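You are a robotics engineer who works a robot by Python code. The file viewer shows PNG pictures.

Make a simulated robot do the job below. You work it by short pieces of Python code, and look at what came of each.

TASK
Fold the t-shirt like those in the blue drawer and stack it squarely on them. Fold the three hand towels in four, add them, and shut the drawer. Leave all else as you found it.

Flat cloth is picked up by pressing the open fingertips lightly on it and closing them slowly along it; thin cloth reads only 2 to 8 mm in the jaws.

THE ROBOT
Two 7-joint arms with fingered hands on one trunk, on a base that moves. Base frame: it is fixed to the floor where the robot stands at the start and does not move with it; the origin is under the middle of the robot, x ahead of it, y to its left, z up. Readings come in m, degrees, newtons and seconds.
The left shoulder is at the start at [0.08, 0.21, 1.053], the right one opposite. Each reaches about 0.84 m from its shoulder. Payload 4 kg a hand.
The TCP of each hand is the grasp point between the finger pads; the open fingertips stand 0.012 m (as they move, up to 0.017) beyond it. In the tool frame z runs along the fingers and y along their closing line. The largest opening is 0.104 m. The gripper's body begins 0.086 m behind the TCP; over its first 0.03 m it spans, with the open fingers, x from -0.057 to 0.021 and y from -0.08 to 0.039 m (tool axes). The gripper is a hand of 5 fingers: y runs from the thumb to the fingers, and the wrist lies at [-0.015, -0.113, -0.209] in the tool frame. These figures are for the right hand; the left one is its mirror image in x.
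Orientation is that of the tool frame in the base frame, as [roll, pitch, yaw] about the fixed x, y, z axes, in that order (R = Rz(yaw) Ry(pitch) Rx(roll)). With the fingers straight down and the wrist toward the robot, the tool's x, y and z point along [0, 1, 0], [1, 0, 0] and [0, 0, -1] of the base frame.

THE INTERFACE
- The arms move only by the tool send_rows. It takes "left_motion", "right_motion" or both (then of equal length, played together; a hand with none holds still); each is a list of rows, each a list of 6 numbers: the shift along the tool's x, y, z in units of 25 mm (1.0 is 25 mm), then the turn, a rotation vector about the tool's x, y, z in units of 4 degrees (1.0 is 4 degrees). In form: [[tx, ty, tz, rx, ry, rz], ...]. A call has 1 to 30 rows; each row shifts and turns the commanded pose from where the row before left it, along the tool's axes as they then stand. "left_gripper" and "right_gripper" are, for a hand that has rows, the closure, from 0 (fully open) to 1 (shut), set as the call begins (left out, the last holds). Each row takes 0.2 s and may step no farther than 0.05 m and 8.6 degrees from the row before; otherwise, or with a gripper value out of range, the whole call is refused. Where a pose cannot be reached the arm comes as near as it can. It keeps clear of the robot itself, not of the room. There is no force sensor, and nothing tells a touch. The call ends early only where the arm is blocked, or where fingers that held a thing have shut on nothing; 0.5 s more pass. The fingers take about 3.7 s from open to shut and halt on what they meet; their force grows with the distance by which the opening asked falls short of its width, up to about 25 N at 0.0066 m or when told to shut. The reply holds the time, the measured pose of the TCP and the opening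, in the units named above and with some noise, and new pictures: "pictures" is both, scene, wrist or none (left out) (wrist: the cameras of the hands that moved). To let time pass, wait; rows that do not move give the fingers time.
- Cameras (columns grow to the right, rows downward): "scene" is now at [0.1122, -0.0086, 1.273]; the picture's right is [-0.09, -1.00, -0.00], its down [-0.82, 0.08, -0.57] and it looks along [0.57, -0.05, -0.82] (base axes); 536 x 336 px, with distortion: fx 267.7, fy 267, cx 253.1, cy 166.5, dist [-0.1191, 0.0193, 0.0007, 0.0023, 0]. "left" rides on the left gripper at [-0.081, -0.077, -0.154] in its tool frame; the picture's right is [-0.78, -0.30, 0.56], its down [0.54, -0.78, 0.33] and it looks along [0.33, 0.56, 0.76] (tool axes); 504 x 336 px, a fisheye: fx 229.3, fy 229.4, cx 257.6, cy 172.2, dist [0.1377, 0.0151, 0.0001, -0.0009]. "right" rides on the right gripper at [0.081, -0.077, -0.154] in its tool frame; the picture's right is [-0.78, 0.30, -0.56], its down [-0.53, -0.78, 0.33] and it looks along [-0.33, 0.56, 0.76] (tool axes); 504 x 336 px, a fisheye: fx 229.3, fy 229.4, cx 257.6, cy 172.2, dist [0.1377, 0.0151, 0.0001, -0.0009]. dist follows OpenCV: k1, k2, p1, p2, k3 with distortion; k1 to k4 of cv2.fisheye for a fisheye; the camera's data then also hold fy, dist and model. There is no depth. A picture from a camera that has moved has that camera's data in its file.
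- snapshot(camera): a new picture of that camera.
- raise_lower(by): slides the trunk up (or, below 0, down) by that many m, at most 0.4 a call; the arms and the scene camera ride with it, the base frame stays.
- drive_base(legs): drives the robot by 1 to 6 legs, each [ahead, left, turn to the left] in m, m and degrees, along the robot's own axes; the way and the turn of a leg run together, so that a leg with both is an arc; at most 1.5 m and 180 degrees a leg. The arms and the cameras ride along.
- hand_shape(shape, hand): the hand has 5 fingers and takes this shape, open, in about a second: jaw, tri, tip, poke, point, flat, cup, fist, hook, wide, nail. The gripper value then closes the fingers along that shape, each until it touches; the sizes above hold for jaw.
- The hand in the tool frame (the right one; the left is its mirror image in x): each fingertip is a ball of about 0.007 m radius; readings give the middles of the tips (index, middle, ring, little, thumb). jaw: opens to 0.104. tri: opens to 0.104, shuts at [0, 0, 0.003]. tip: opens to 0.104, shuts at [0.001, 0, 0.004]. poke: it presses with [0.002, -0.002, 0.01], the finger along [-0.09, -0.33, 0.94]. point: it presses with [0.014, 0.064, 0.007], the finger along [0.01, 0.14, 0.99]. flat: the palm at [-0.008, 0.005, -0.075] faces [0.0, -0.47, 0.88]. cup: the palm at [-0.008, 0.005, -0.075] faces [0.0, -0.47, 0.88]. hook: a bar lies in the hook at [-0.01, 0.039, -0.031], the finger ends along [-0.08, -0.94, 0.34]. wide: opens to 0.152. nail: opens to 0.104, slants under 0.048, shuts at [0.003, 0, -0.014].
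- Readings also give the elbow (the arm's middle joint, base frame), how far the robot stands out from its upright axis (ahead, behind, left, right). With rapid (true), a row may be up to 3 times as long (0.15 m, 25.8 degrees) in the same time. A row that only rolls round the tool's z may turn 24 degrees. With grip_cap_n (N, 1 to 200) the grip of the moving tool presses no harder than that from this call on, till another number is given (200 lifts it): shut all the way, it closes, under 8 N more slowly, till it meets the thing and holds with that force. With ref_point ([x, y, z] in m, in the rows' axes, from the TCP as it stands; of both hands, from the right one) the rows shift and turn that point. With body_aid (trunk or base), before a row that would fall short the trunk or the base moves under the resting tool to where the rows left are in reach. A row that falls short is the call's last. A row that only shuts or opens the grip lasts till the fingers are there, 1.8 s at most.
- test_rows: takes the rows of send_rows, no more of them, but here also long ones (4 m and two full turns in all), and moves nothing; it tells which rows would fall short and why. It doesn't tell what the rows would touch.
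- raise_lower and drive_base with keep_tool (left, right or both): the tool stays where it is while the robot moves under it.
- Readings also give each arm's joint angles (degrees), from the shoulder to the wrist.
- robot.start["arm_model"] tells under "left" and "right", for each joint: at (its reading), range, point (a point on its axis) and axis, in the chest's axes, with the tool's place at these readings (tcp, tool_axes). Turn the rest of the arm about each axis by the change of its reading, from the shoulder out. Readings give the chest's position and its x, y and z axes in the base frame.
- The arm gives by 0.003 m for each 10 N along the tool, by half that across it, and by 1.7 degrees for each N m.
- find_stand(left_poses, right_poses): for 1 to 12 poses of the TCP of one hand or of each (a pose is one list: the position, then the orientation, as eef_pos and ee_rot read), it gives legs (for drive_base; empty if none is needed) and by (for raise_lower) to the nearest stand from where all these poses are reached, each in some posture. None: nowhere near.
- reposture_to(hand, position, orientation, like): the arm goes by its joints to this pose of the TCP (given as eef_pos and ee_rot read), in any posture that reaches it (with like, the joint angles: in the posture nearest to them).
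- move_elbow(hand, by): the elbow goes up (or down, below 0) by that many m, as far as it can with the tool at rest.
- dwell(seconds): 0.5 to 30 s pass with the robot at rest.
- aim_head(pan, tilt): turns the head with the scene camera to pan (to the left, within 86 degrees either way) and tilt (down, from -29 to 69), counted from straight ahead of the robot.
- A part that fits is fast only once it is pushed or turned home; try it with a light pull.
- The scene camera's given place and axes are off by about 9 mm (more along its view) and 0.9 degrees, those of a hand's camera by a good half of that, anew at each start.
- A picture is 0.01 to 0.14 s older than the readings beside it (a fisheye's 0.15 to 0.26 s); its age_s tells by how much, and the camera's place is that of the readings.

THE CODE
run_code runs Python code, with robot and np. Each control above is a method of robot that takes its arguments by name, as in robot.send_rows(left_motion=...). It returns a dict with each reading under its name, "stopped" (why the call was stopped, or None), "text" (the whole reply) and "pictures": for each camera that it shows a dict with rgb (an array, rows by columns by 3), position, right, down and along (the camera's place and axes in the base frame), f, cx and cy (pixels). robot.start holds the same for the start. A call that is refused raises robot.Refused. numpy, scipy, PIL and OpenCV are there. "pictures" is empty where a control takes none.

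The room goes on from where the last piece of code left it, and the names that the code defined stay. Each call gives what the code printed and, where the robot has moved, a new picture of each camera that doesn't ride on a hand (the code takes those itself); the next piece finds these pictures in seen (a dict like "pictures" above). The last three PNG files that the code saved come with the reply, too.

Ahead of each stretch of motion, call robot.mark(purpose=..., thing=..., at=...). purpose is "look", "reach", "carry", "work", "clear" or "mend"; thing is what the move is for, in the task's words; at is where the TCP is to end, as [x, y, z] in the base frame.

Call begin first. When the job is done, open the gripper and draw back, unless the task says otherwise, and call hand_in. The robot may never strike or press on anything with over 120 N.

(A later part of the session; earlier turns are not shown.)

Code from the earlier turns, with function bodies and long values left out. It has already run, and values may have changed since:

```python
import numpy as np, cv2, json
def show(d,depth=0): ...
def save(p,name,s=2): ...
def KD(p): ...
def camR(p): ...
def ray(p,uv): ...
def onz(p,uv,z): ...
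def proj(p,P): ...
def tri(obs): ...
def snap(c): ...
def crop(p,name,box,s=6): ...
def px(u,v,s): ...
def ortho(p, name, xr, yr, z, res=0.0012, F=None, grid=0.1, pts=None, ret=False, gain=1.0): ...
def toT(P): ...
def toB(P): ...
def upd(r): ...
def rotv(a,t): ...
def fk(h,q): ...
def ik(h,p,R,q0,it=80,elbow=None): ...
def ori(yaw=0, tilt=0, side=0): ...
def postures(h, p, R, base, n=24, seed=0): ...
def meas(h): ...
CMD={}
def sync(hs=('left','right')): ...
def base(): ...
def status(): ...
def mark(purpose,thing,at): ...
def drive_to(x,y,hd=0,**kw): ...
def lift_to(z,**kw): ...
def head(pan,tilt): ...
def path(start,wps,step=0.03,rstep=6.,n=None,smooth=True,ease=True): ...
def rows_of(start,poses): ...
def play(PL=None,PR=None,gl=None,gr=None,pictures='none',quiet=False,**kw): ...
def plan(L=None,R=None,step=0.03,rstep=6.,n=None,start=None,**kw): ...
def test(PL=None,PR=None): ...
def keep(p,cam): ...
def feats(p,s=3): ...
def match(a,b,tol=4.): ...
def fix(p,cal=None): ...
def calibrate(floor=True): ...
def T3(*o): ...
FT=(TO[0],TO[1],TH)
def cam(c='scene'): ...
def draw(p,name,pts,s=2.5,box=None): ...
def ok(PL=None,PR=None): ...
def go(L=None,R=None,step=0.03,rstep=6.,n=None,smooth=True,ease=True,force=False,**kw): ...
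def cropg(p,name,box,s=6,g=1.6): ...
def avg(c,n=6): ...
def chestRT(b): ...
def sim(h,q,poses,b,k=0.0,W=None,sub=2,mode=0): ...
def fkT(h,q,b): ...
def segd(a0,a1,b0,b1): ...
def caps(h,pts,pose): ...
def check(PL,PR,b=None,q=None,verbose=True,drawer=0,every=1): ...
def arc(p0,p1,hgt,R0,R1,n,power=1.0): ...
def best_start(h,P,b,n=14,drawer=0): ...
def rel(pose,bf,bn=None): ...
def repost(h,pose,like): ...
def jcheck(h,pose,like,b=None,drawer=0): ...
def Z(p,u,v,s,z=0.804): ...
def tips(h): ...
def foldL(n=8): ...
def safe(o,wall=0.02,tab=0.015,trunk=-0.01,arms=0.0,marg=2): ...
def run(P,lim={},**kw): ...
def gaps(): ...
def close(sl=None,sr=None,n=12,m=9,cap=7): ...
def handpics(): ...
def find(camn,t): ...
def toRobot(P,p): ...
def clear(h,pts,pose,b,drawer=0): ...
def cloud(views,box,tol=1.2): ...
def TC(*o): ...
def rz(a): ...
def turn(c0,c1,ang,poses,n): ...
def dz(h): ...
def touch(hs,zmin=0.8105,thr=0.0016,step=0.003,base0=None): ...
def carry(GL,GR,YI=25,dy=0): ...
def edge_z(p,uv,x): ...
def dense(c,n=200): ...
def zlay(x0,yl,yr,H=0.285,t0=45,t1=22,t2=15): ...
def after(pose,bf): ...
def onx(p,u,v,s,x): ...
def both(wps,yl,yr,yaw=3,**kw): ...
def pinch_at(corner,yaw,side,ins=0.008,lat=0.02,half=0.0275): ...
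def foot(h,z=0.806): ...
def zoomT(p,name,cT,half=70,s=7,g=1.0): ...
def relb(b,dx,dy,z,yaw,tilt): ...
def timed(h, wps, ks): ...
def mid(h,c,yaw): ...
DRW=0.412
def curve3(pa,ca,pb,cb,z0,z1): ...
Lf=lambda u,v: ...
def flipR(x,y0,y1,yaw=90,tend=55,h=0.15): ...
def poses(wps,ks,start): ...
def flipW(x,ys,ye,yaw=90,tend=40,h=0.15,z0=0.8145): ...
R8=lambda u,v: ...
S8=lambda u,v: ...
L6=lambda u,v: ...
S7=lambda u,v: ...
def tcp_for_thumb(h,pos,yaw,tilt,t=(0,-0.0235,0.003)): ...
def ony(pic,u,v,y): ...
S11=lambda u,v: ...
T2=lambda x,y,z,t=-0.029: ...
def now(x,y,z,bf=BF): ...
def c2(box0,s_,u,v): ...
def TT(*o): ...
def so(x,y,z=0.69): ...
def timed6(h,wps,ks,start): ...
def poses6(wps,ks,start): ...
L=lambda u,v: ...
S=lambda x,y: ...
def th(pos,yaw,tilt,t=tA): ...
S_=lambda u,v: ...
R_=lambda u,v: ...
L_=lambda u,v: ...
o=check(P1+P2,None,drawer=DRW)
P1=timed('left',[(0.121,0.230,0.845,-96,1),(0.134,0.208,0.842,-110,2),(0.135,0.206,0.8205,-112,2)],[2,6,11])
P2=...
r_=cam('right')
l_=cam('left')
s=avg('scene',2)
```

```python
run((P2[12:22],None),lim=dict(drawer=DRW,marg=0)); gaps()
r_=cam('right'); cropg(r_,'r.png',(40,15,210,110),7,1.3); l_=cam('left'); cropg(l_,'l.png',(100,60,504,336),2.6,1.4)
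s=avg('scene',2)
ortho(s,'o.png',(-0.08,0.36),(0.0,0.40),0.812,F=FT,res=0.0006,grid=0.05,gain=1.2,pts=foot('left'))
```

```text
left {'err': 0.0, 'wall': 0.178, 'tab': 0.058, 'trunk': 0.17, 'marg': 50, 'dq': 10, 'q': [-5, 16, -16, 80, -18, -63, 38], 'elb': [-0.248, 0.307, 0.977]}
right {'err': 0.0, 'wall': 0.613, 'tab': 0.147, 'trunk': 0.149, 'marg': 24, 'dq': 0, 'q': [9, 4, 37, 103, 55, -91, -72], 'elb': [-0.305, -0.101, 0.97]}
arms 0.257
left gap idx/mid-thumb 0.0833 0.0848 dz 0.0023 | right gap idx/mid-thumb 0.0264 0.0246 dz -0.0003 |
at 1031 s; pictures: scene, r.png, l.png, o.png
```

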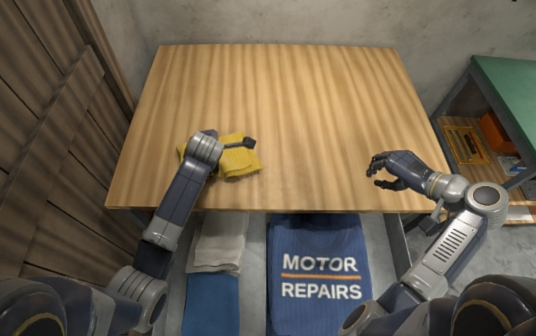

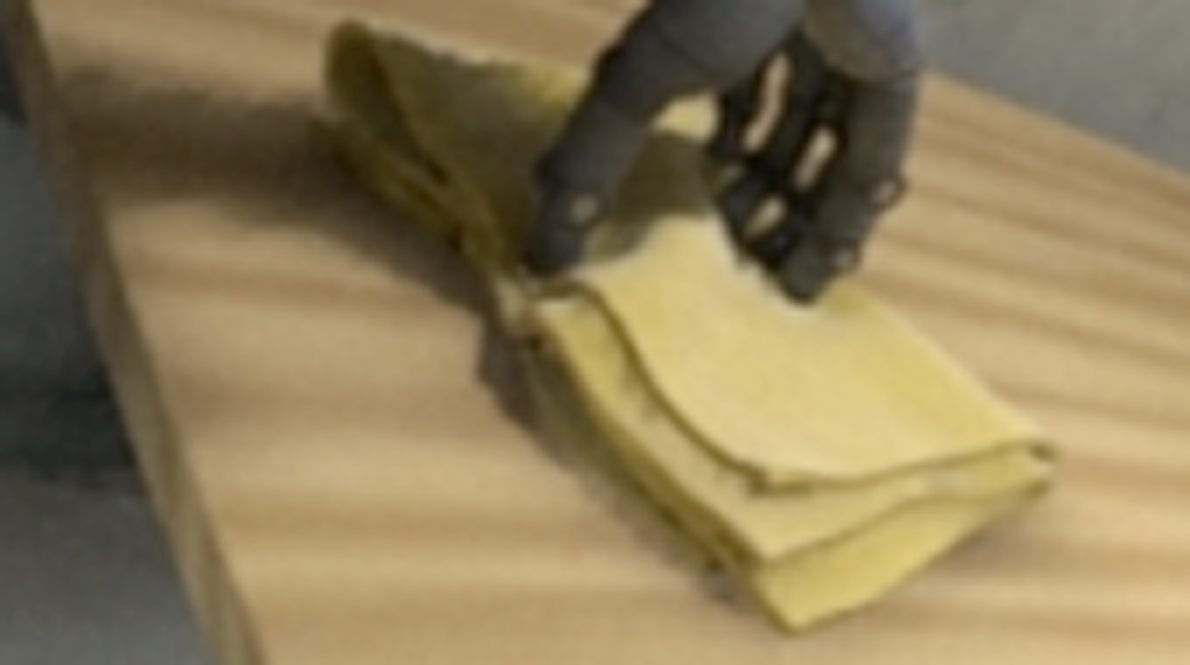

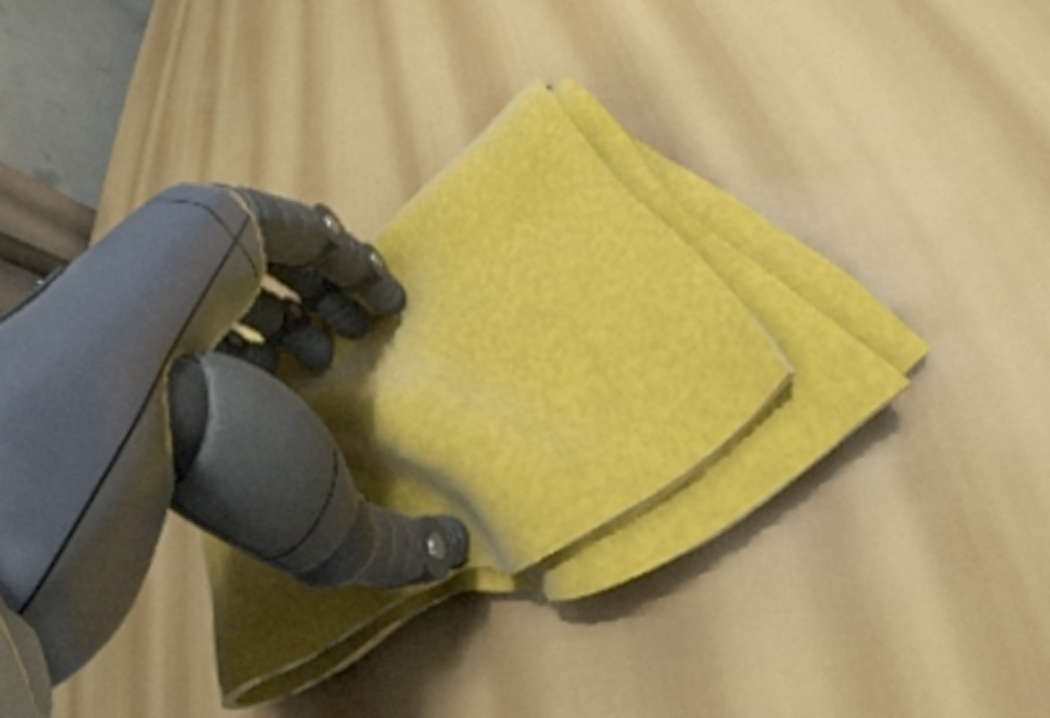

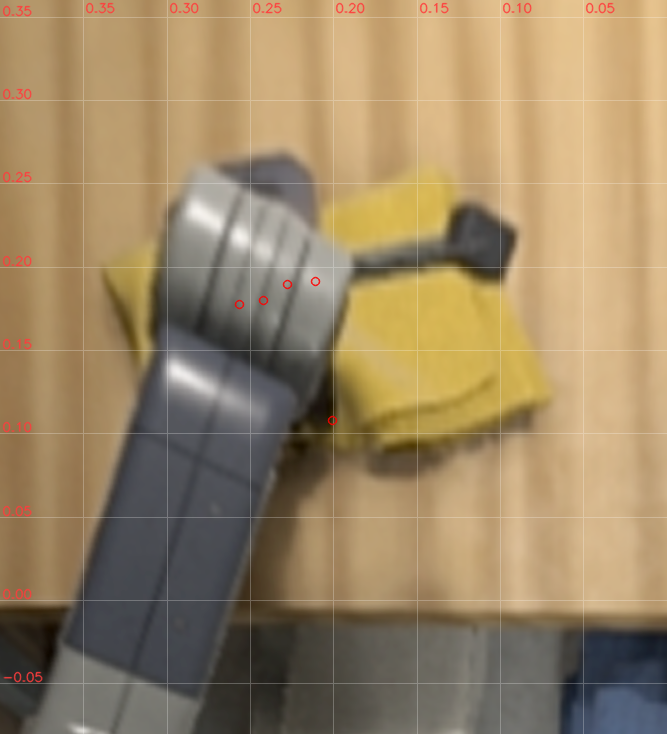

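```python
p,R=CMD['left']; y0=np.degrees(np.arctan2(-R[0,0],R[1,0])); print(p,y0)
P3=timed('left',[(0.137,0.209,0.8205,48,2),(0.128,0.21,0.8205,78,2)],[5,11])
run((P3,None),lim=dict(drawer=DRW,marg=0)); gaps()
r_=cam('right'); cropg(r_,'r.png',(40,15,210,110),7,1.3); l_=cam('left'); cropg(l_,'l.png',(100,60,504,336),2.6,1.4)
s=avg('scene',2)
ortho(s,'o.png',(-0.08,0.36),(0.0,0.40),0.812,F=FT,res=0.0006,grid=0.05,gain=1.2,pts=foot('left'))
```

```text
[0.14866489 0.20825358 0.8205    ] 12.301457141171612
left {'err': 0.0, 'wall': 0.204, 'tab': 0.058, 'trunk': 0.169, 'marg': 15, 'dq': 12, 'q': [-24, 35, -8, 54, -33, -100, 105], 'elb': [-0.171, 0.247, 1.014]}
right {'err': 0.0, 'wall': 0.613, 'tab': 0.147, 'trunk': 0.15, 'marg': 24, 'dq': 0, 'q': [9, 4, 37, 103, 55, -91, -72], 'elb': [-0.305, -0.101, 0.97]}
arms 0.223
left gap idx/mid-thumb 0.0808 0.0805 dz 0.0018 | right gap idx/mid-thumb 0.0264 0.0246 dz -0.0004 |
at 1034 s; pictures: scene, r.png, l.png, o.png
```

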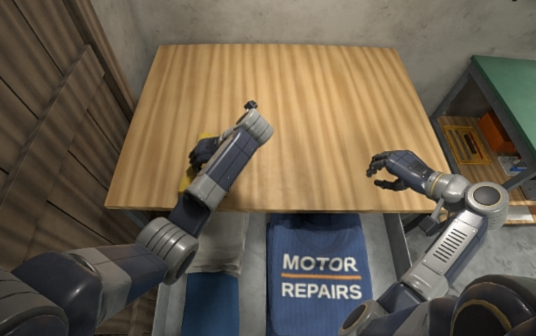

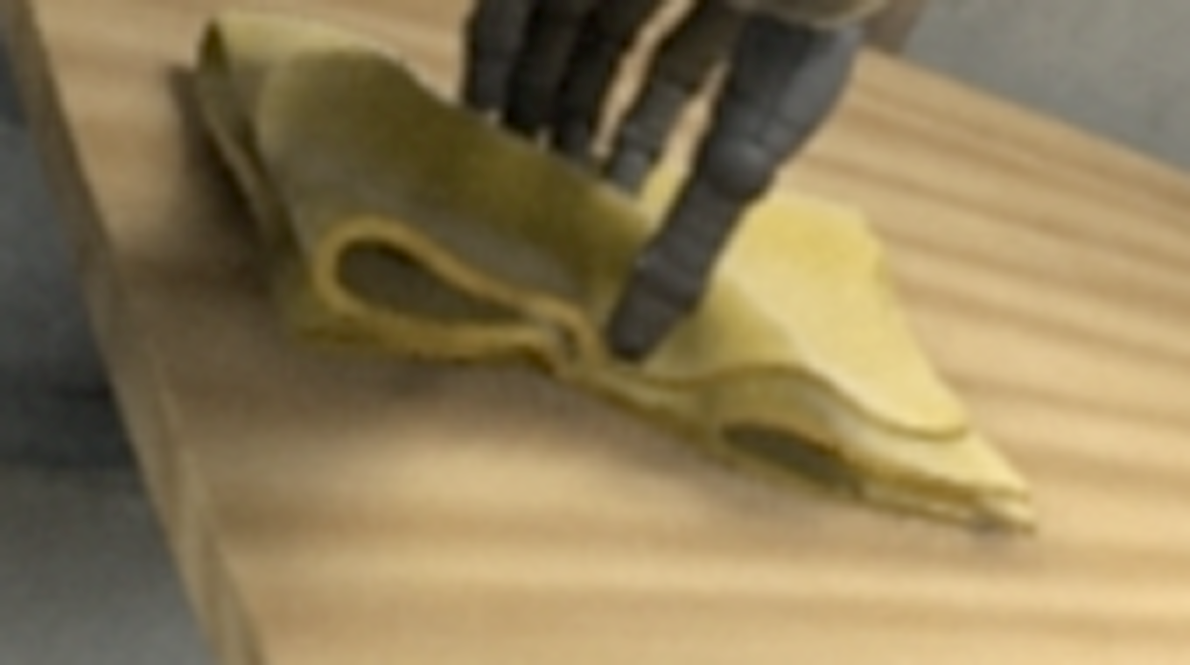

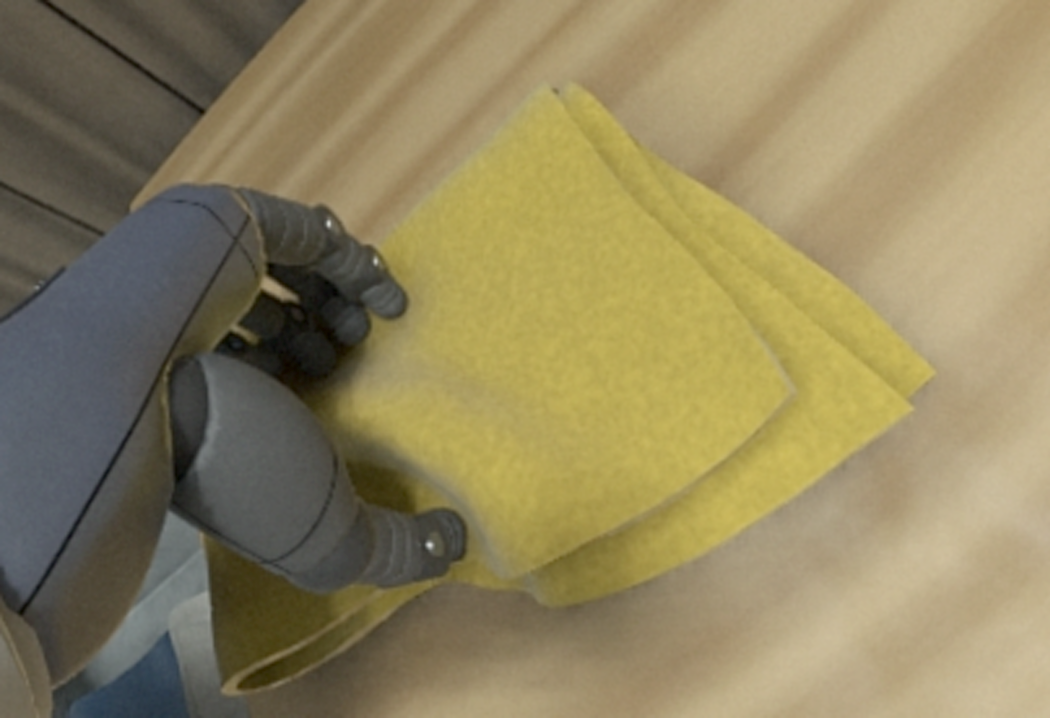

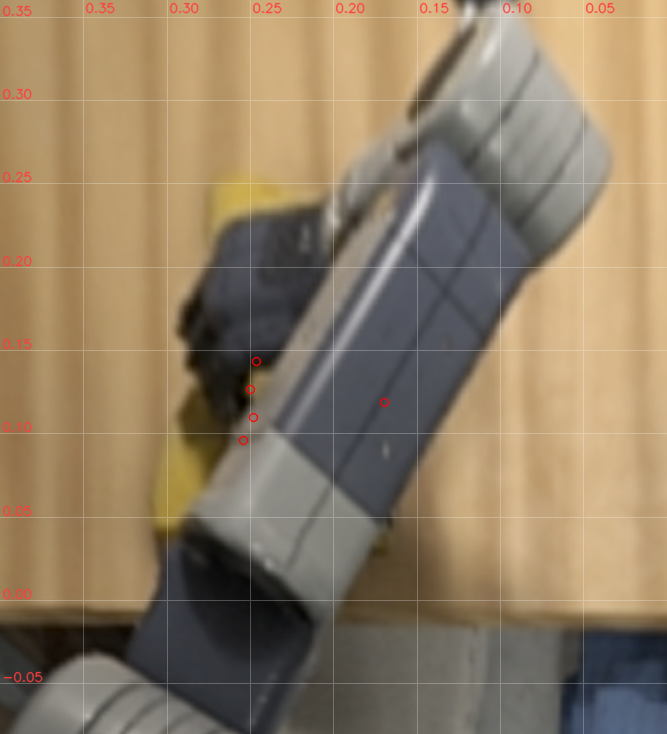

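```python
PA=timed('left',[(0.128,0.21,0.86,74,2),(0.075,0.225,0.875,0,2)],[4,16])
o=check(PA,None,drawer=DRW)
q1=o['left']['q']; b0=base()
for bx in(-0.56,-0.60,-0.63,-0.66):
  for ch in (1.27,1.22):
    b=np.array([bx,0.12,0,ch])
    # carry the posture over to the new stance
    q=q1.copy()
    for k in range(1,11):
        bb=b0+(b-b0)*k/10; q=sim('left',q,[PA[-1]],bb,0.01,mode=3)[-1][0]
    PB=poses([(0.07,0.225,0.8202,0,2),(0.05,0.22,0.835,0,2),(-0.06,0.21,0.83,0,-5),(-0.19,0.21,0.79,0,-15),(-0.29,0.21,0.80,0,-20),(-0.325,0.21,0.735,0,-25)],[5,9,17,27,35,41],(0.075,0.225,0.875,0,2))
    o=check(PB,None,b=b,q={'left':q},drawer=DRW,verbose=False)
    v=o['left']; print(bx,ch,{k:np.round(v[k],3).tolist() for k in('err','wall','tab','trunk','marg','dq')},np.round(v['q']).tolist(),round(o['arms'],3),'R',round(o['right']['tab'],3))
```

```text
left {'err': 0.0, 'wall': 0.2, 'tab': 0.07, 'trunk': 0.149, 'marg': 10, 'dq': 14, 'q': [-3, 3, -12, 104, -9, -70, 15], 'elb': [-0.316, 0.312, 0.969]}
right {'err': 0.0, 'wall': 0.613, 'tab': 0.147, 'trunk': 0.15, 'marg': 24, 'dq': 0, 'q': [9, 4, 37, 103, 55, -91, -72], 'elb': [-0.305, -0.101, 0.97]}
arms 0.226
-0.56 1.27 {'err': 0.0, 'wall': 0.15, 'tab': 0.054, 'trunk': 0.107, 'marg': 34.75, 'dq': 3.107} [-11.0, -22.0, -16.0, 102.0, -12.0, -71.0, 29.0] 0.174 R 0.151
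-0.56 1.22 {'err': 0.0, 'wall': 0.149, 'tab': 0.054, 'trunk': 0.091, 'marg': 24.518, 'dq': 2.88} [-12.0, -21.0, -17.0, 111.0, -12.0, -80.0, 28.0] 0.17 R 0.104
-0.6 1.27 {'err': 0.0, 'wall': 0.16, 'tab': 0.054, 'trunk': 0.124, 'marg': 33.282, 'dq': 3.262} [-10.0, -14.0, -15.0, 98.0, -9.0, -73.0, 26.0] 0.198 R 0.166
-0.6 1.22 {'err': 0.0, 'wall': 0.159, 'tab': 0.054, 'trunk': 0.113, 'marg': 22.601, 'dq': 3.119} [-11.0, -14.0, -15.0, 107.0, -9.0, -83.0, 26.0] 0.195 R 0.123
-0.63 1.27 {'err': 0.0, 'wall': 0.166, 'tab': 0.054, 'trunk': 0.135, 'marg': 29.847, 'dq': 3.722} [-10.0, -9.0, -14.0, 94.0, -7.0, -75.0, 25.0] 0.219 R 0.181
-0.63 1.22 {'err': 0.0, 'wall': 0.166, 'tab': 0.054, 'trunk': 0.128, 'marg': 21.811, 'dq': 3.483} [-10.0, -8.0, -14.0, 103.0, -7.0, -84.0, 24.0] 0.216 R 0.141
-0.66 1.27 {'err': 0.0, 'wall': 0.171, 'tab': 0.054, 'trunk': 0.146, 'marg': 9.649, 'dq': 5.139} [-9.0, -3.0, -14.0, 89.0, -6.0, -75.0, 24.0] 0.241 R 0.199
-0.66 1.22 {'err': 0.0, 'wall': 0.171, 'tab': 0.054, 'trunk': 0.142, 'marg': 21.602, 'dq': 4.017} [-10.0, -2.0, -13.0, 98.0, -5.0, -85.0, 23.0] 0.238 R 0.162
at 1034 s; pictures: none, as the robot has not moved
```

```python
mark('clear','yellow hand towel',(0.17,0.32,0.89))
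PA=timed('left',[(0.128,0.21,0.855,76,2),(0.15,0.26,0.885,45,2),(0.18,0.33,0.89,0,4)],[4,9,16])
run((PA,None),lim=dict(drawer=DRW,marg=0),gl=0.3)
s=avg('scene',3)
ortho(s,'o.png',(-0.08,0.36),(0.0,0.40),0.812,F=FT,res=0.0006,grid=0.05,gain=1.2)
r_=avg('right',3); cropg(r_,'r.png',(40,15,210,110),7,1.3); l_=cam('left'); save(l_,'l.png',2)
```

```text
left {'err': 0.0, 'wall': 0.175, 'tab': 0.067, 'trunk': 0.172, 'marg': 10, 'dq': 11, 'q': [13, 21, -10, 86, 6, -66, -3], 'elb': [-0.228, 0.331, 0.983]}
right {'err': 0.0, 'wall': 0.613, 'tab': 0.147, 'trunk': 0.15, 'marg': 24, 'dq': 0, 'q': [9, 4, 37, 103, 55, -91, -72], 'elb': [-0.305, -0.101, 0.97]}
arms 0.225
at 1037 s; pictures: scene, o.png, r.png, l.png
```

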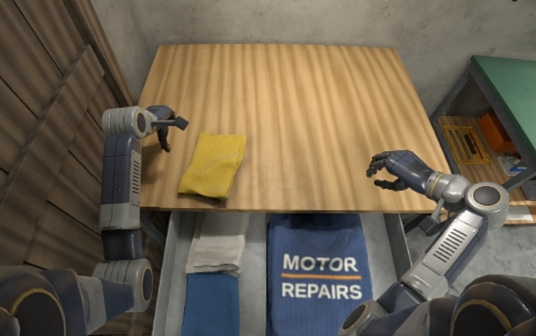

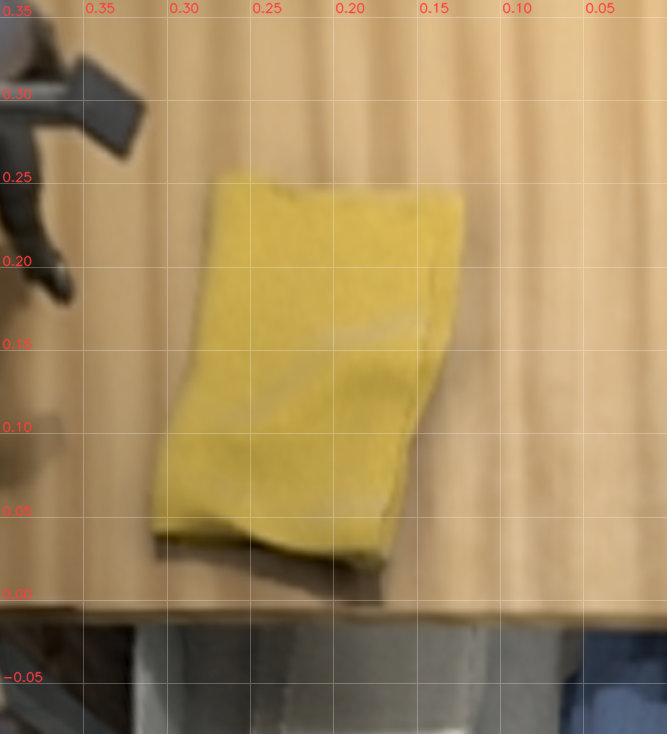

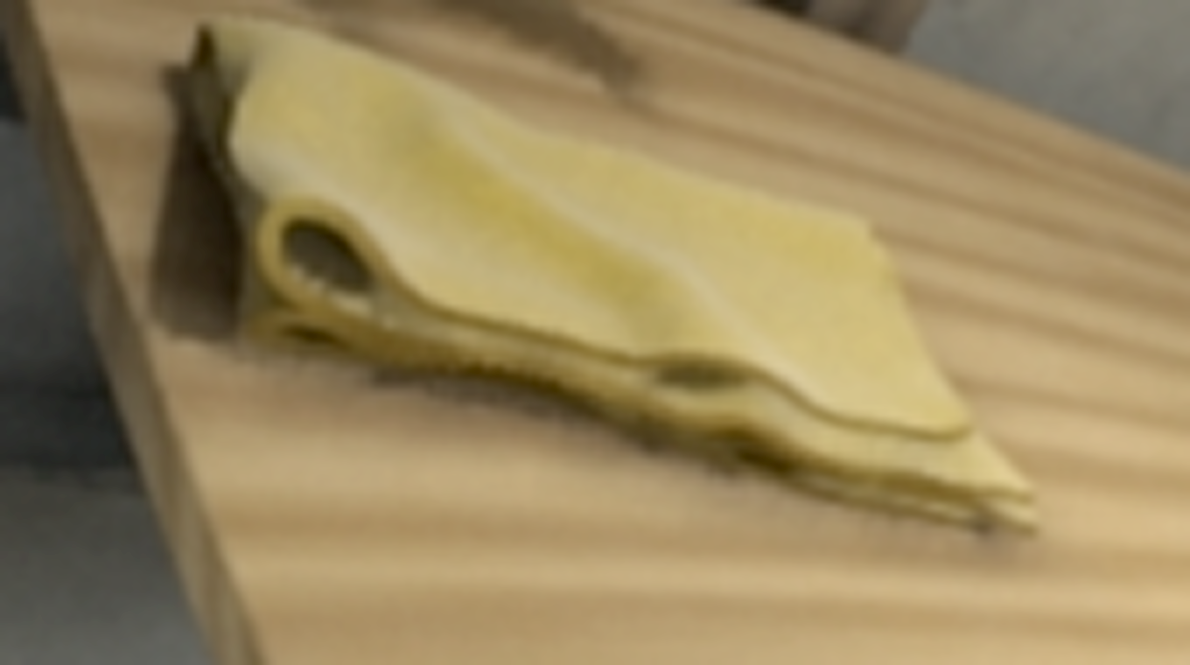

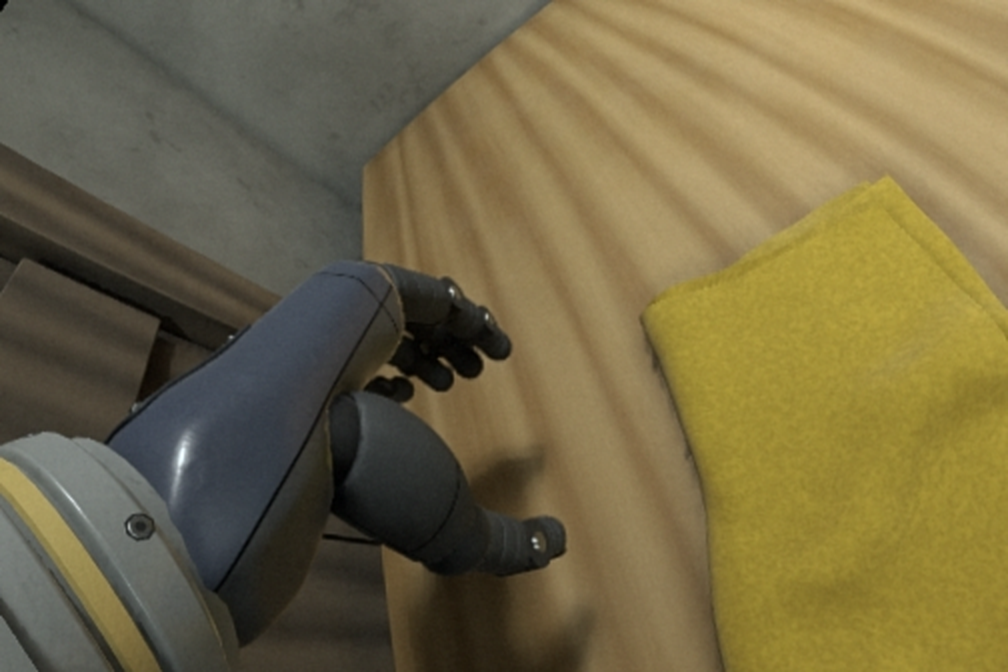

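```python
S0=s; R0_=r_
print('near-right upper loop',TT((s,so(0.028,0.170,0.812)),(r_,c2((40,15),7,262,245))))
print('near-left',TT((s,so(0.042,0.308,0.812)),(r_,c2((40,15),7,200,35))))
print('far-right',TT((s,so(0.243,0.121,0.812)),(r_,c2((40,15),7,1035,520))))
mark('reach','yellow hand towel',(0.07,0.235,0.8202))
drive_to(-0.62,0.11,0); status()
s=avg('scene',4); save(s,'s.png',2)
r_=avg('right',3); save(r_,'r.png',2); l_=avg('left',3); save(l_,'l.png',2)
```

```text
near-right upper loop (array([0.017, 0.168, 0.833]), array([[-0.1,  0.4],
       [ 0.8, -0.1]]))
near-left (array([0.036, 0.306, 0.819]), array([[-0.1,  0.7],
       [ 1.1, -0.1]]))
far-right (array([0.24 , 0.122, 0.813]), array([[-0.3,  0.6],
       [ 0.9, -0.1]]))
t 1039.7 base [-0.62   0.105 -0.4    1.27 ] stands [0.64, 0.27, 0.3, 0.47]
left [-0.0418  0.3415  0.8888] z [ 0.07 -0.   -1.  ] y [1.   0.   0.07] w 0.0705 err [0. 0. 0.] q [15, 21, -10, 87, 7, -66, -4] elb [-0.45  0.34  0.98]
right [-0.1933 -0.1856  0.9204] z [ 0.31  0.21 -0.93] y [0.76 0.53 0.37] w 0.0119 err [0. 0. 0.] q [9, 4, 37, 103, 55, -92, -72] elb [-0.53 -0.09  0.97]
at 1040 s; pictures: scene, s.png, r.png, l.png
```

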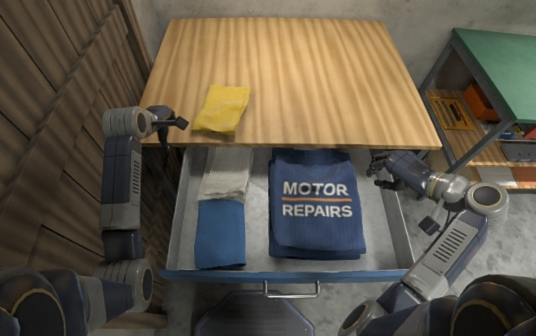

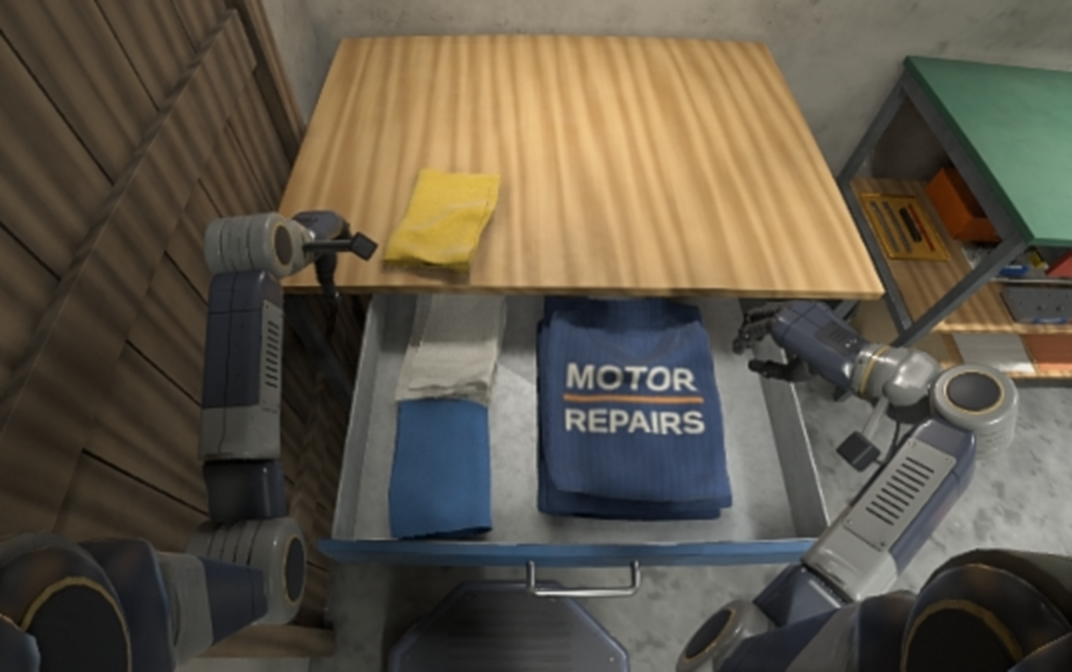

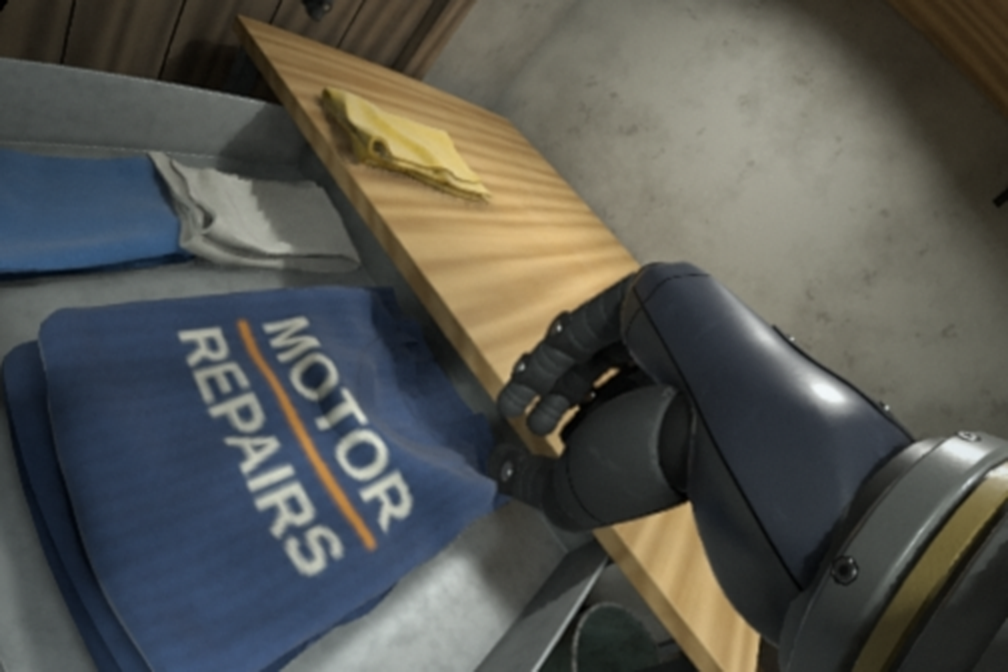

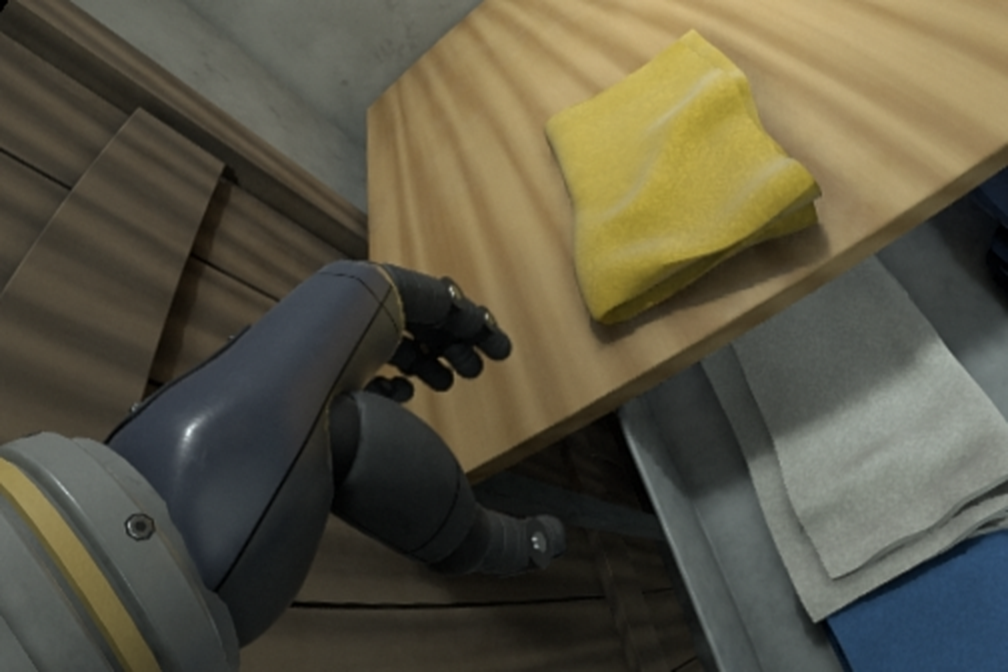

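```python
a=ortho(l_,None,(-0.06,0.30),(0.08,0.36),0.815,F=FT,res=0.0005,grid=0.05,gain=1.2,ret=True)
ortho(l_,'o.png',(-0.06,0.30),(0.08,0.36),0.815,F=FT,res=0.0005,grid=0.05,gain=1.2)
ortho(s,'o2.png',(-0.45,0.10),(-0.34,0.36),0.71,F=FT,res=0.0007,grid=0.05,gain=1.3)
L2=lambda u,v:(l_,px(u,v,2)); S2=lambda u,v:(s,px(u,v,2)); R2=lambda u,v:(r_,px(u,v,2))
print('near-left',TT(L2(603,322),S2(386,262)))
print('near-right upper',TT(L2(820,188),S2(470,265)),TT(L2(820,188),R2(372,146)))
print('near-right lower',TT(L2(816,222),R2(356,160)))
print('far-right',TT(L2(692,30),S2(500,176)))
print('white near-left',TT(L2(817,622),S2(395,403)),TT(L2(817,622),R2(149,152)))
print('white top near-left',TT(L2(833,577),R2(172,162)))
```

```text
near-left (array([0.028, 0.3  , 0.824]), array([[ 0. , -0.2],
       [-0. ,  0.1]]))
near-right upper (array([0.016, 0.166, 0.832]), array([[ 0.5,  1. ],
       [ 0. , -0.4]])) (array([0.018, 0.165, 0.832]), array([[-0.1, -0.2],
       [-0.1,  0. ]]))
near-right lower (array([0.016, 0.171, 0.807]), array([[ 0.3,  1.5],
       [ 0.7, -0.1]]))
far-right (array([0.228, 0.121, 0.821]), array([[-0.2, -0.1],
       [ 0. ,  0.1]]))
white near-left (array([-0.16 ,  0.284,  0.704]), array([[-1.5,  1.3],
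       [ 0.7, -0.2]])) (array([-0.159,  0.281,  0.712]), array([[0. , 0.2],
       [0.1, 0.1]]))
white top near-left (array([-0.14 ,  0.262,  0.716]), array([[0. , 0.5],
       [0.3, 0.1]]))
at 1040 s; pictures: o.png, o2.png
```

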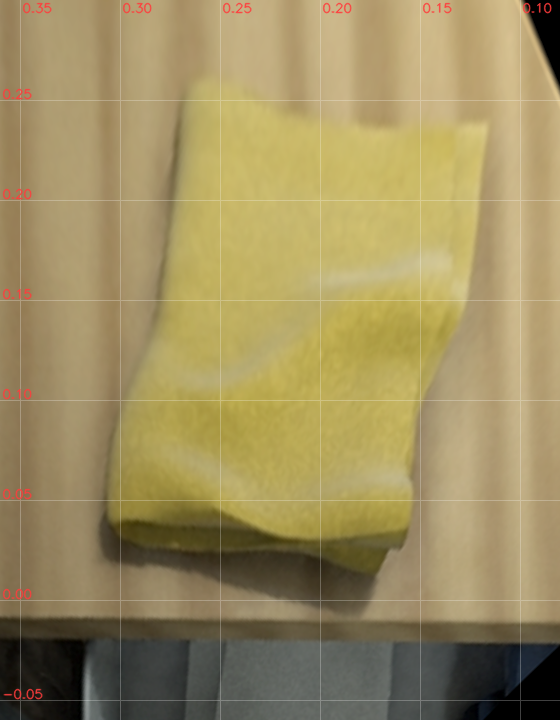

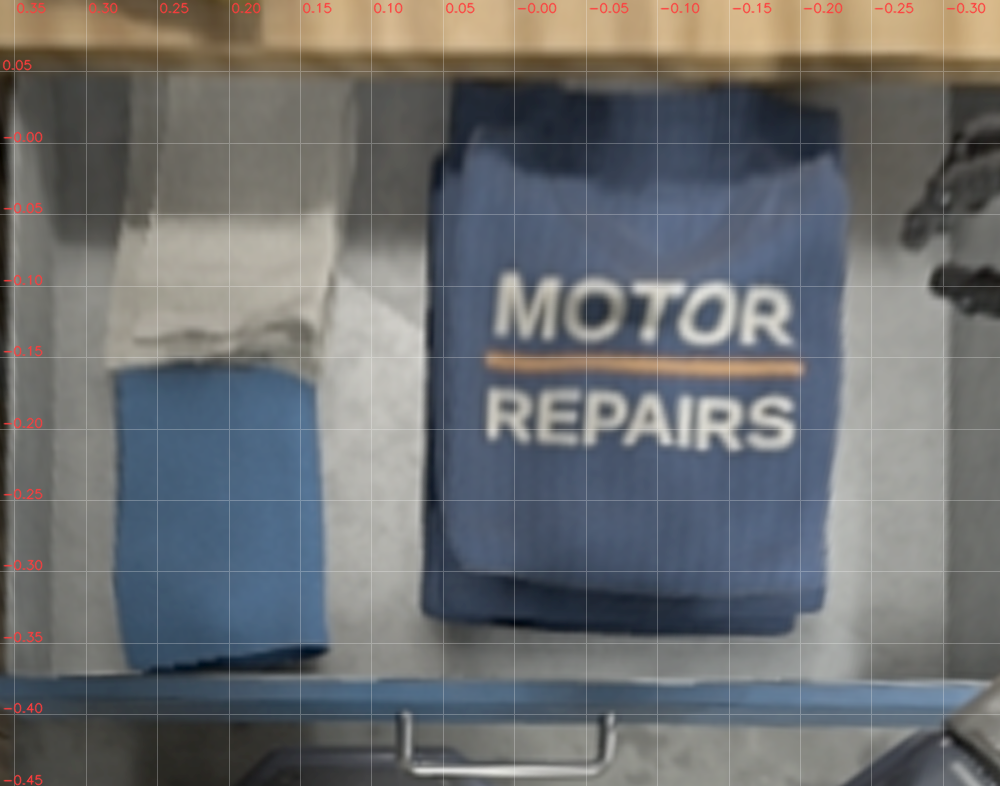

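```python
mark('reach','yellow hand towel',(0.075,0.227,0.8202))
PL=timed('left',[(0.05,0.25,0.875,-4,3),(0.075,0.227,0.85,-5,2),(0.075,0.227,0.8202,-5,2)],[6,10,16])
run((PL,None),lim=dict(drawer=DRW,marg=0),gl=0.53); gaps()
r_=avg('right',2); cropg(r_,'r.png',(130,20,270,120),7,1.3); l_=cam('left'); cropg(l_,'l.png',(100,60,504,336),2.6,1.4)
```

```text
left {'err': 0.0, 'wall': 0.171, 'tab': 0.057, 'trunk': 0.191, 'marg': 35, 'dq': 6, 'q': [-2, 46, -14, 37, 5, -43, 8], 'elb': [-0.338, 0.311, 1.048]}
right {'err': 0.0, 'wall': 0.606, 'tab': 0.176, 'trunk': 0.15, 'marg': 24, 'dq': 0, 'q': [9, 4, 37, 103, 55, -91, -72], 'elb': [-0.534, -0.094, 0.97]}
arms 0.303
left gap idx/mid-thumb 0.0639 0.0649 dz 0.003 | right gap idx/mid-thumb 0.0264 0.0246 dz 0.0 |
at 1043 s; pictures: scene, r.png, l.png
```

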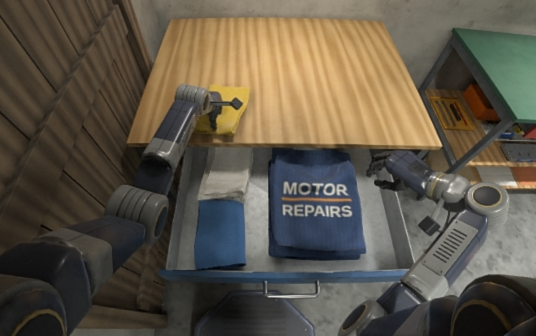

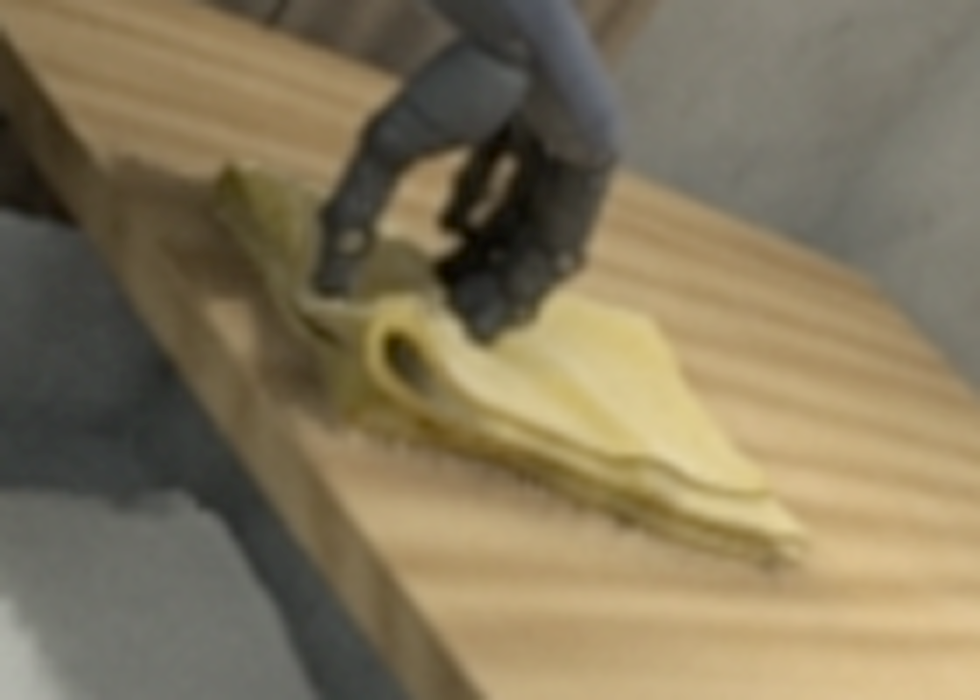

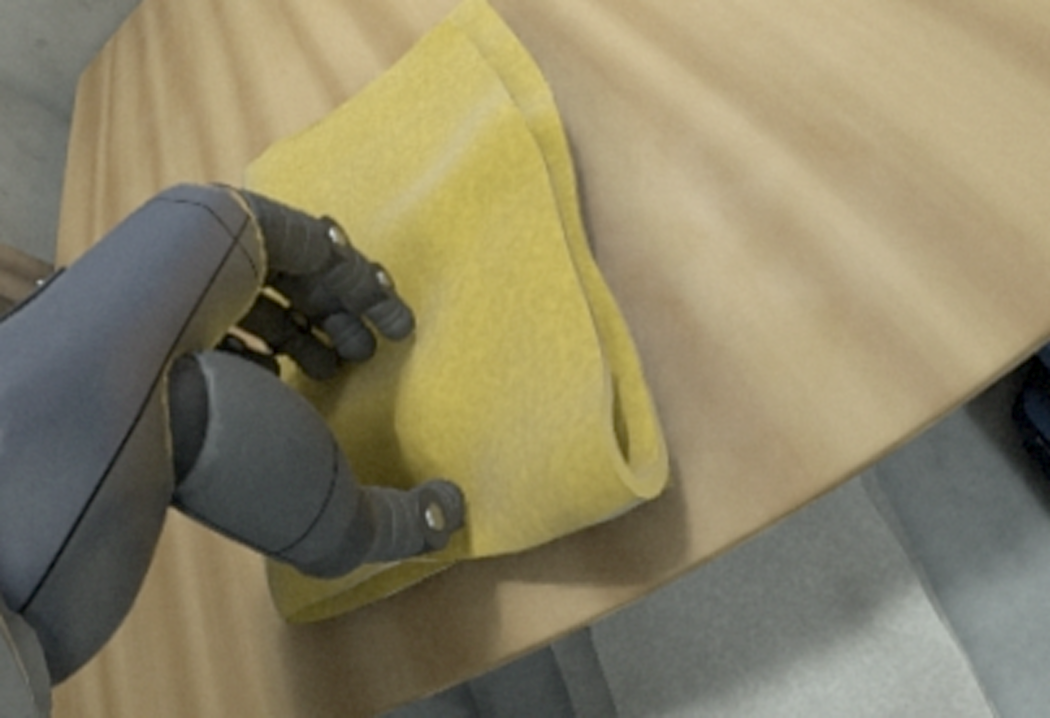

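```python
r=close(-0.008,None,n=13); gaps()
r_=avg('right',2); cropg(r_,'r.png',(130,20,270,120),7,1.3); l_=cam('left'); cropg(l_,'l.png',(100,60,504,336),2.6,1.4)
```

```text
left gap idx/mid-thumb 0.0282 0.0273 dz 0.0037 | right gap idx/mid-thumb 0.0264 0.0246 dz 0.0 |
at 1048 s; pictures: scene, r.png, l.png
```

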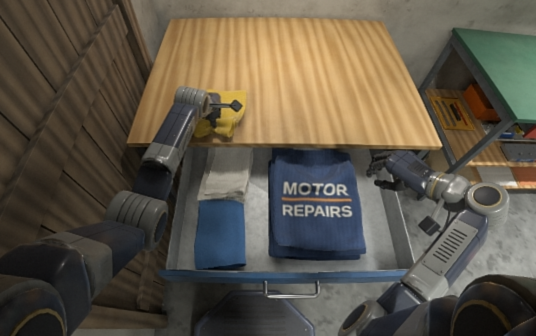

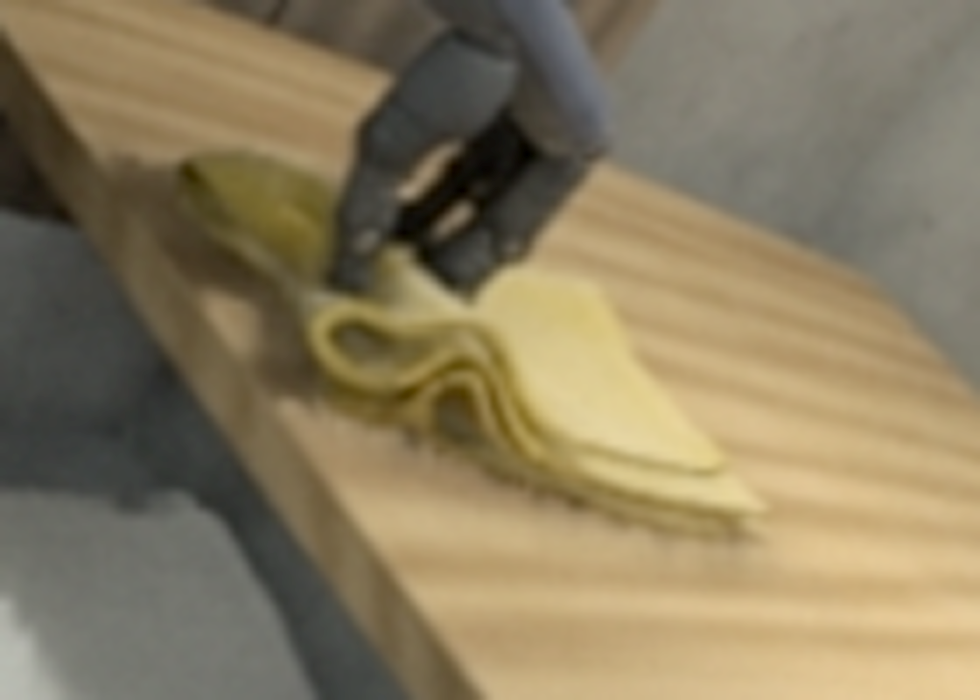

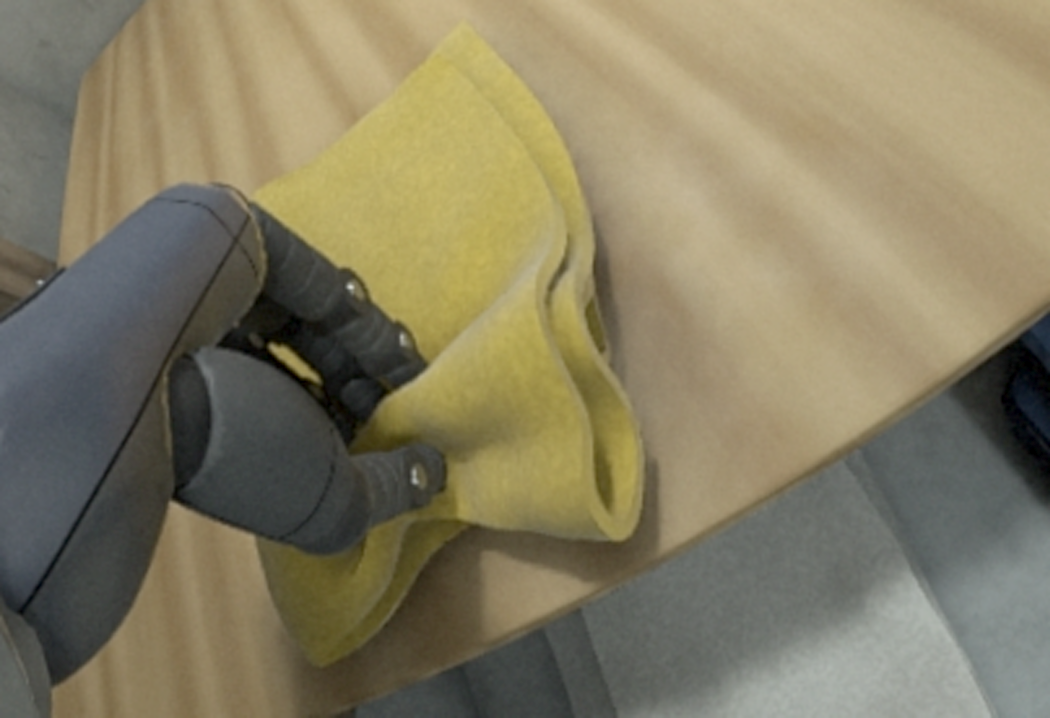

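```python
mark('carry','yellow hand towel',(-0.32,0.21,0.735))
p=CMD['left'][0]; print(p)
PL=timed('left',[(p[0],p[1],0.825,-5,2),(0.05,0.224,0.842,-4,0),(0.0,0.218,0.845,-2,-4)],[3,7,13])
run((PL,None),lim=dict(drawer=DRW,marg=0),gl=1,grip_cap_n=14); gaps()
r_=avg('right',2); cropg(r_,'r.png',(100,20,260,130),6.5,1.3); l_=cam('left'); cropg(l_,'l.png',(100,60,504,336),2.6,1.4)
s=avg('scene',2); cropg(s,'s.png',(160,70,290,200),6,1.2)
```

```text
[0.0670353  0.22769682 0.8202    ]
left {'err': 0.0, 'wall': 0.197, 'tab': 0.058, 'trunk': 0.194, 'marg': 38, 'dq': 3, 'q': [-2, 35, -14, 62, 0, -63, 14], 'elb': [-0.384, 0.314, 1.013]}
right {'err': 0.0, 'wall': 0.606, 'tab': 0.176, 'trunk': 0.149, 'marg': 23, 'dq': 0, 'q': [9, 4, 37, 103, 55, -92, -72], 'elb': [-0.535, -0.094, 0.97]}
arms 0.303
left gap idx/mid-thumb 0.0251 0.0238 dz -0.0002 | right gap idx/mid-thumb 0.0264 0.0246 dz -0.0001 |
at 1052 s; pictures: scene, r.png, l.png, s.png
```

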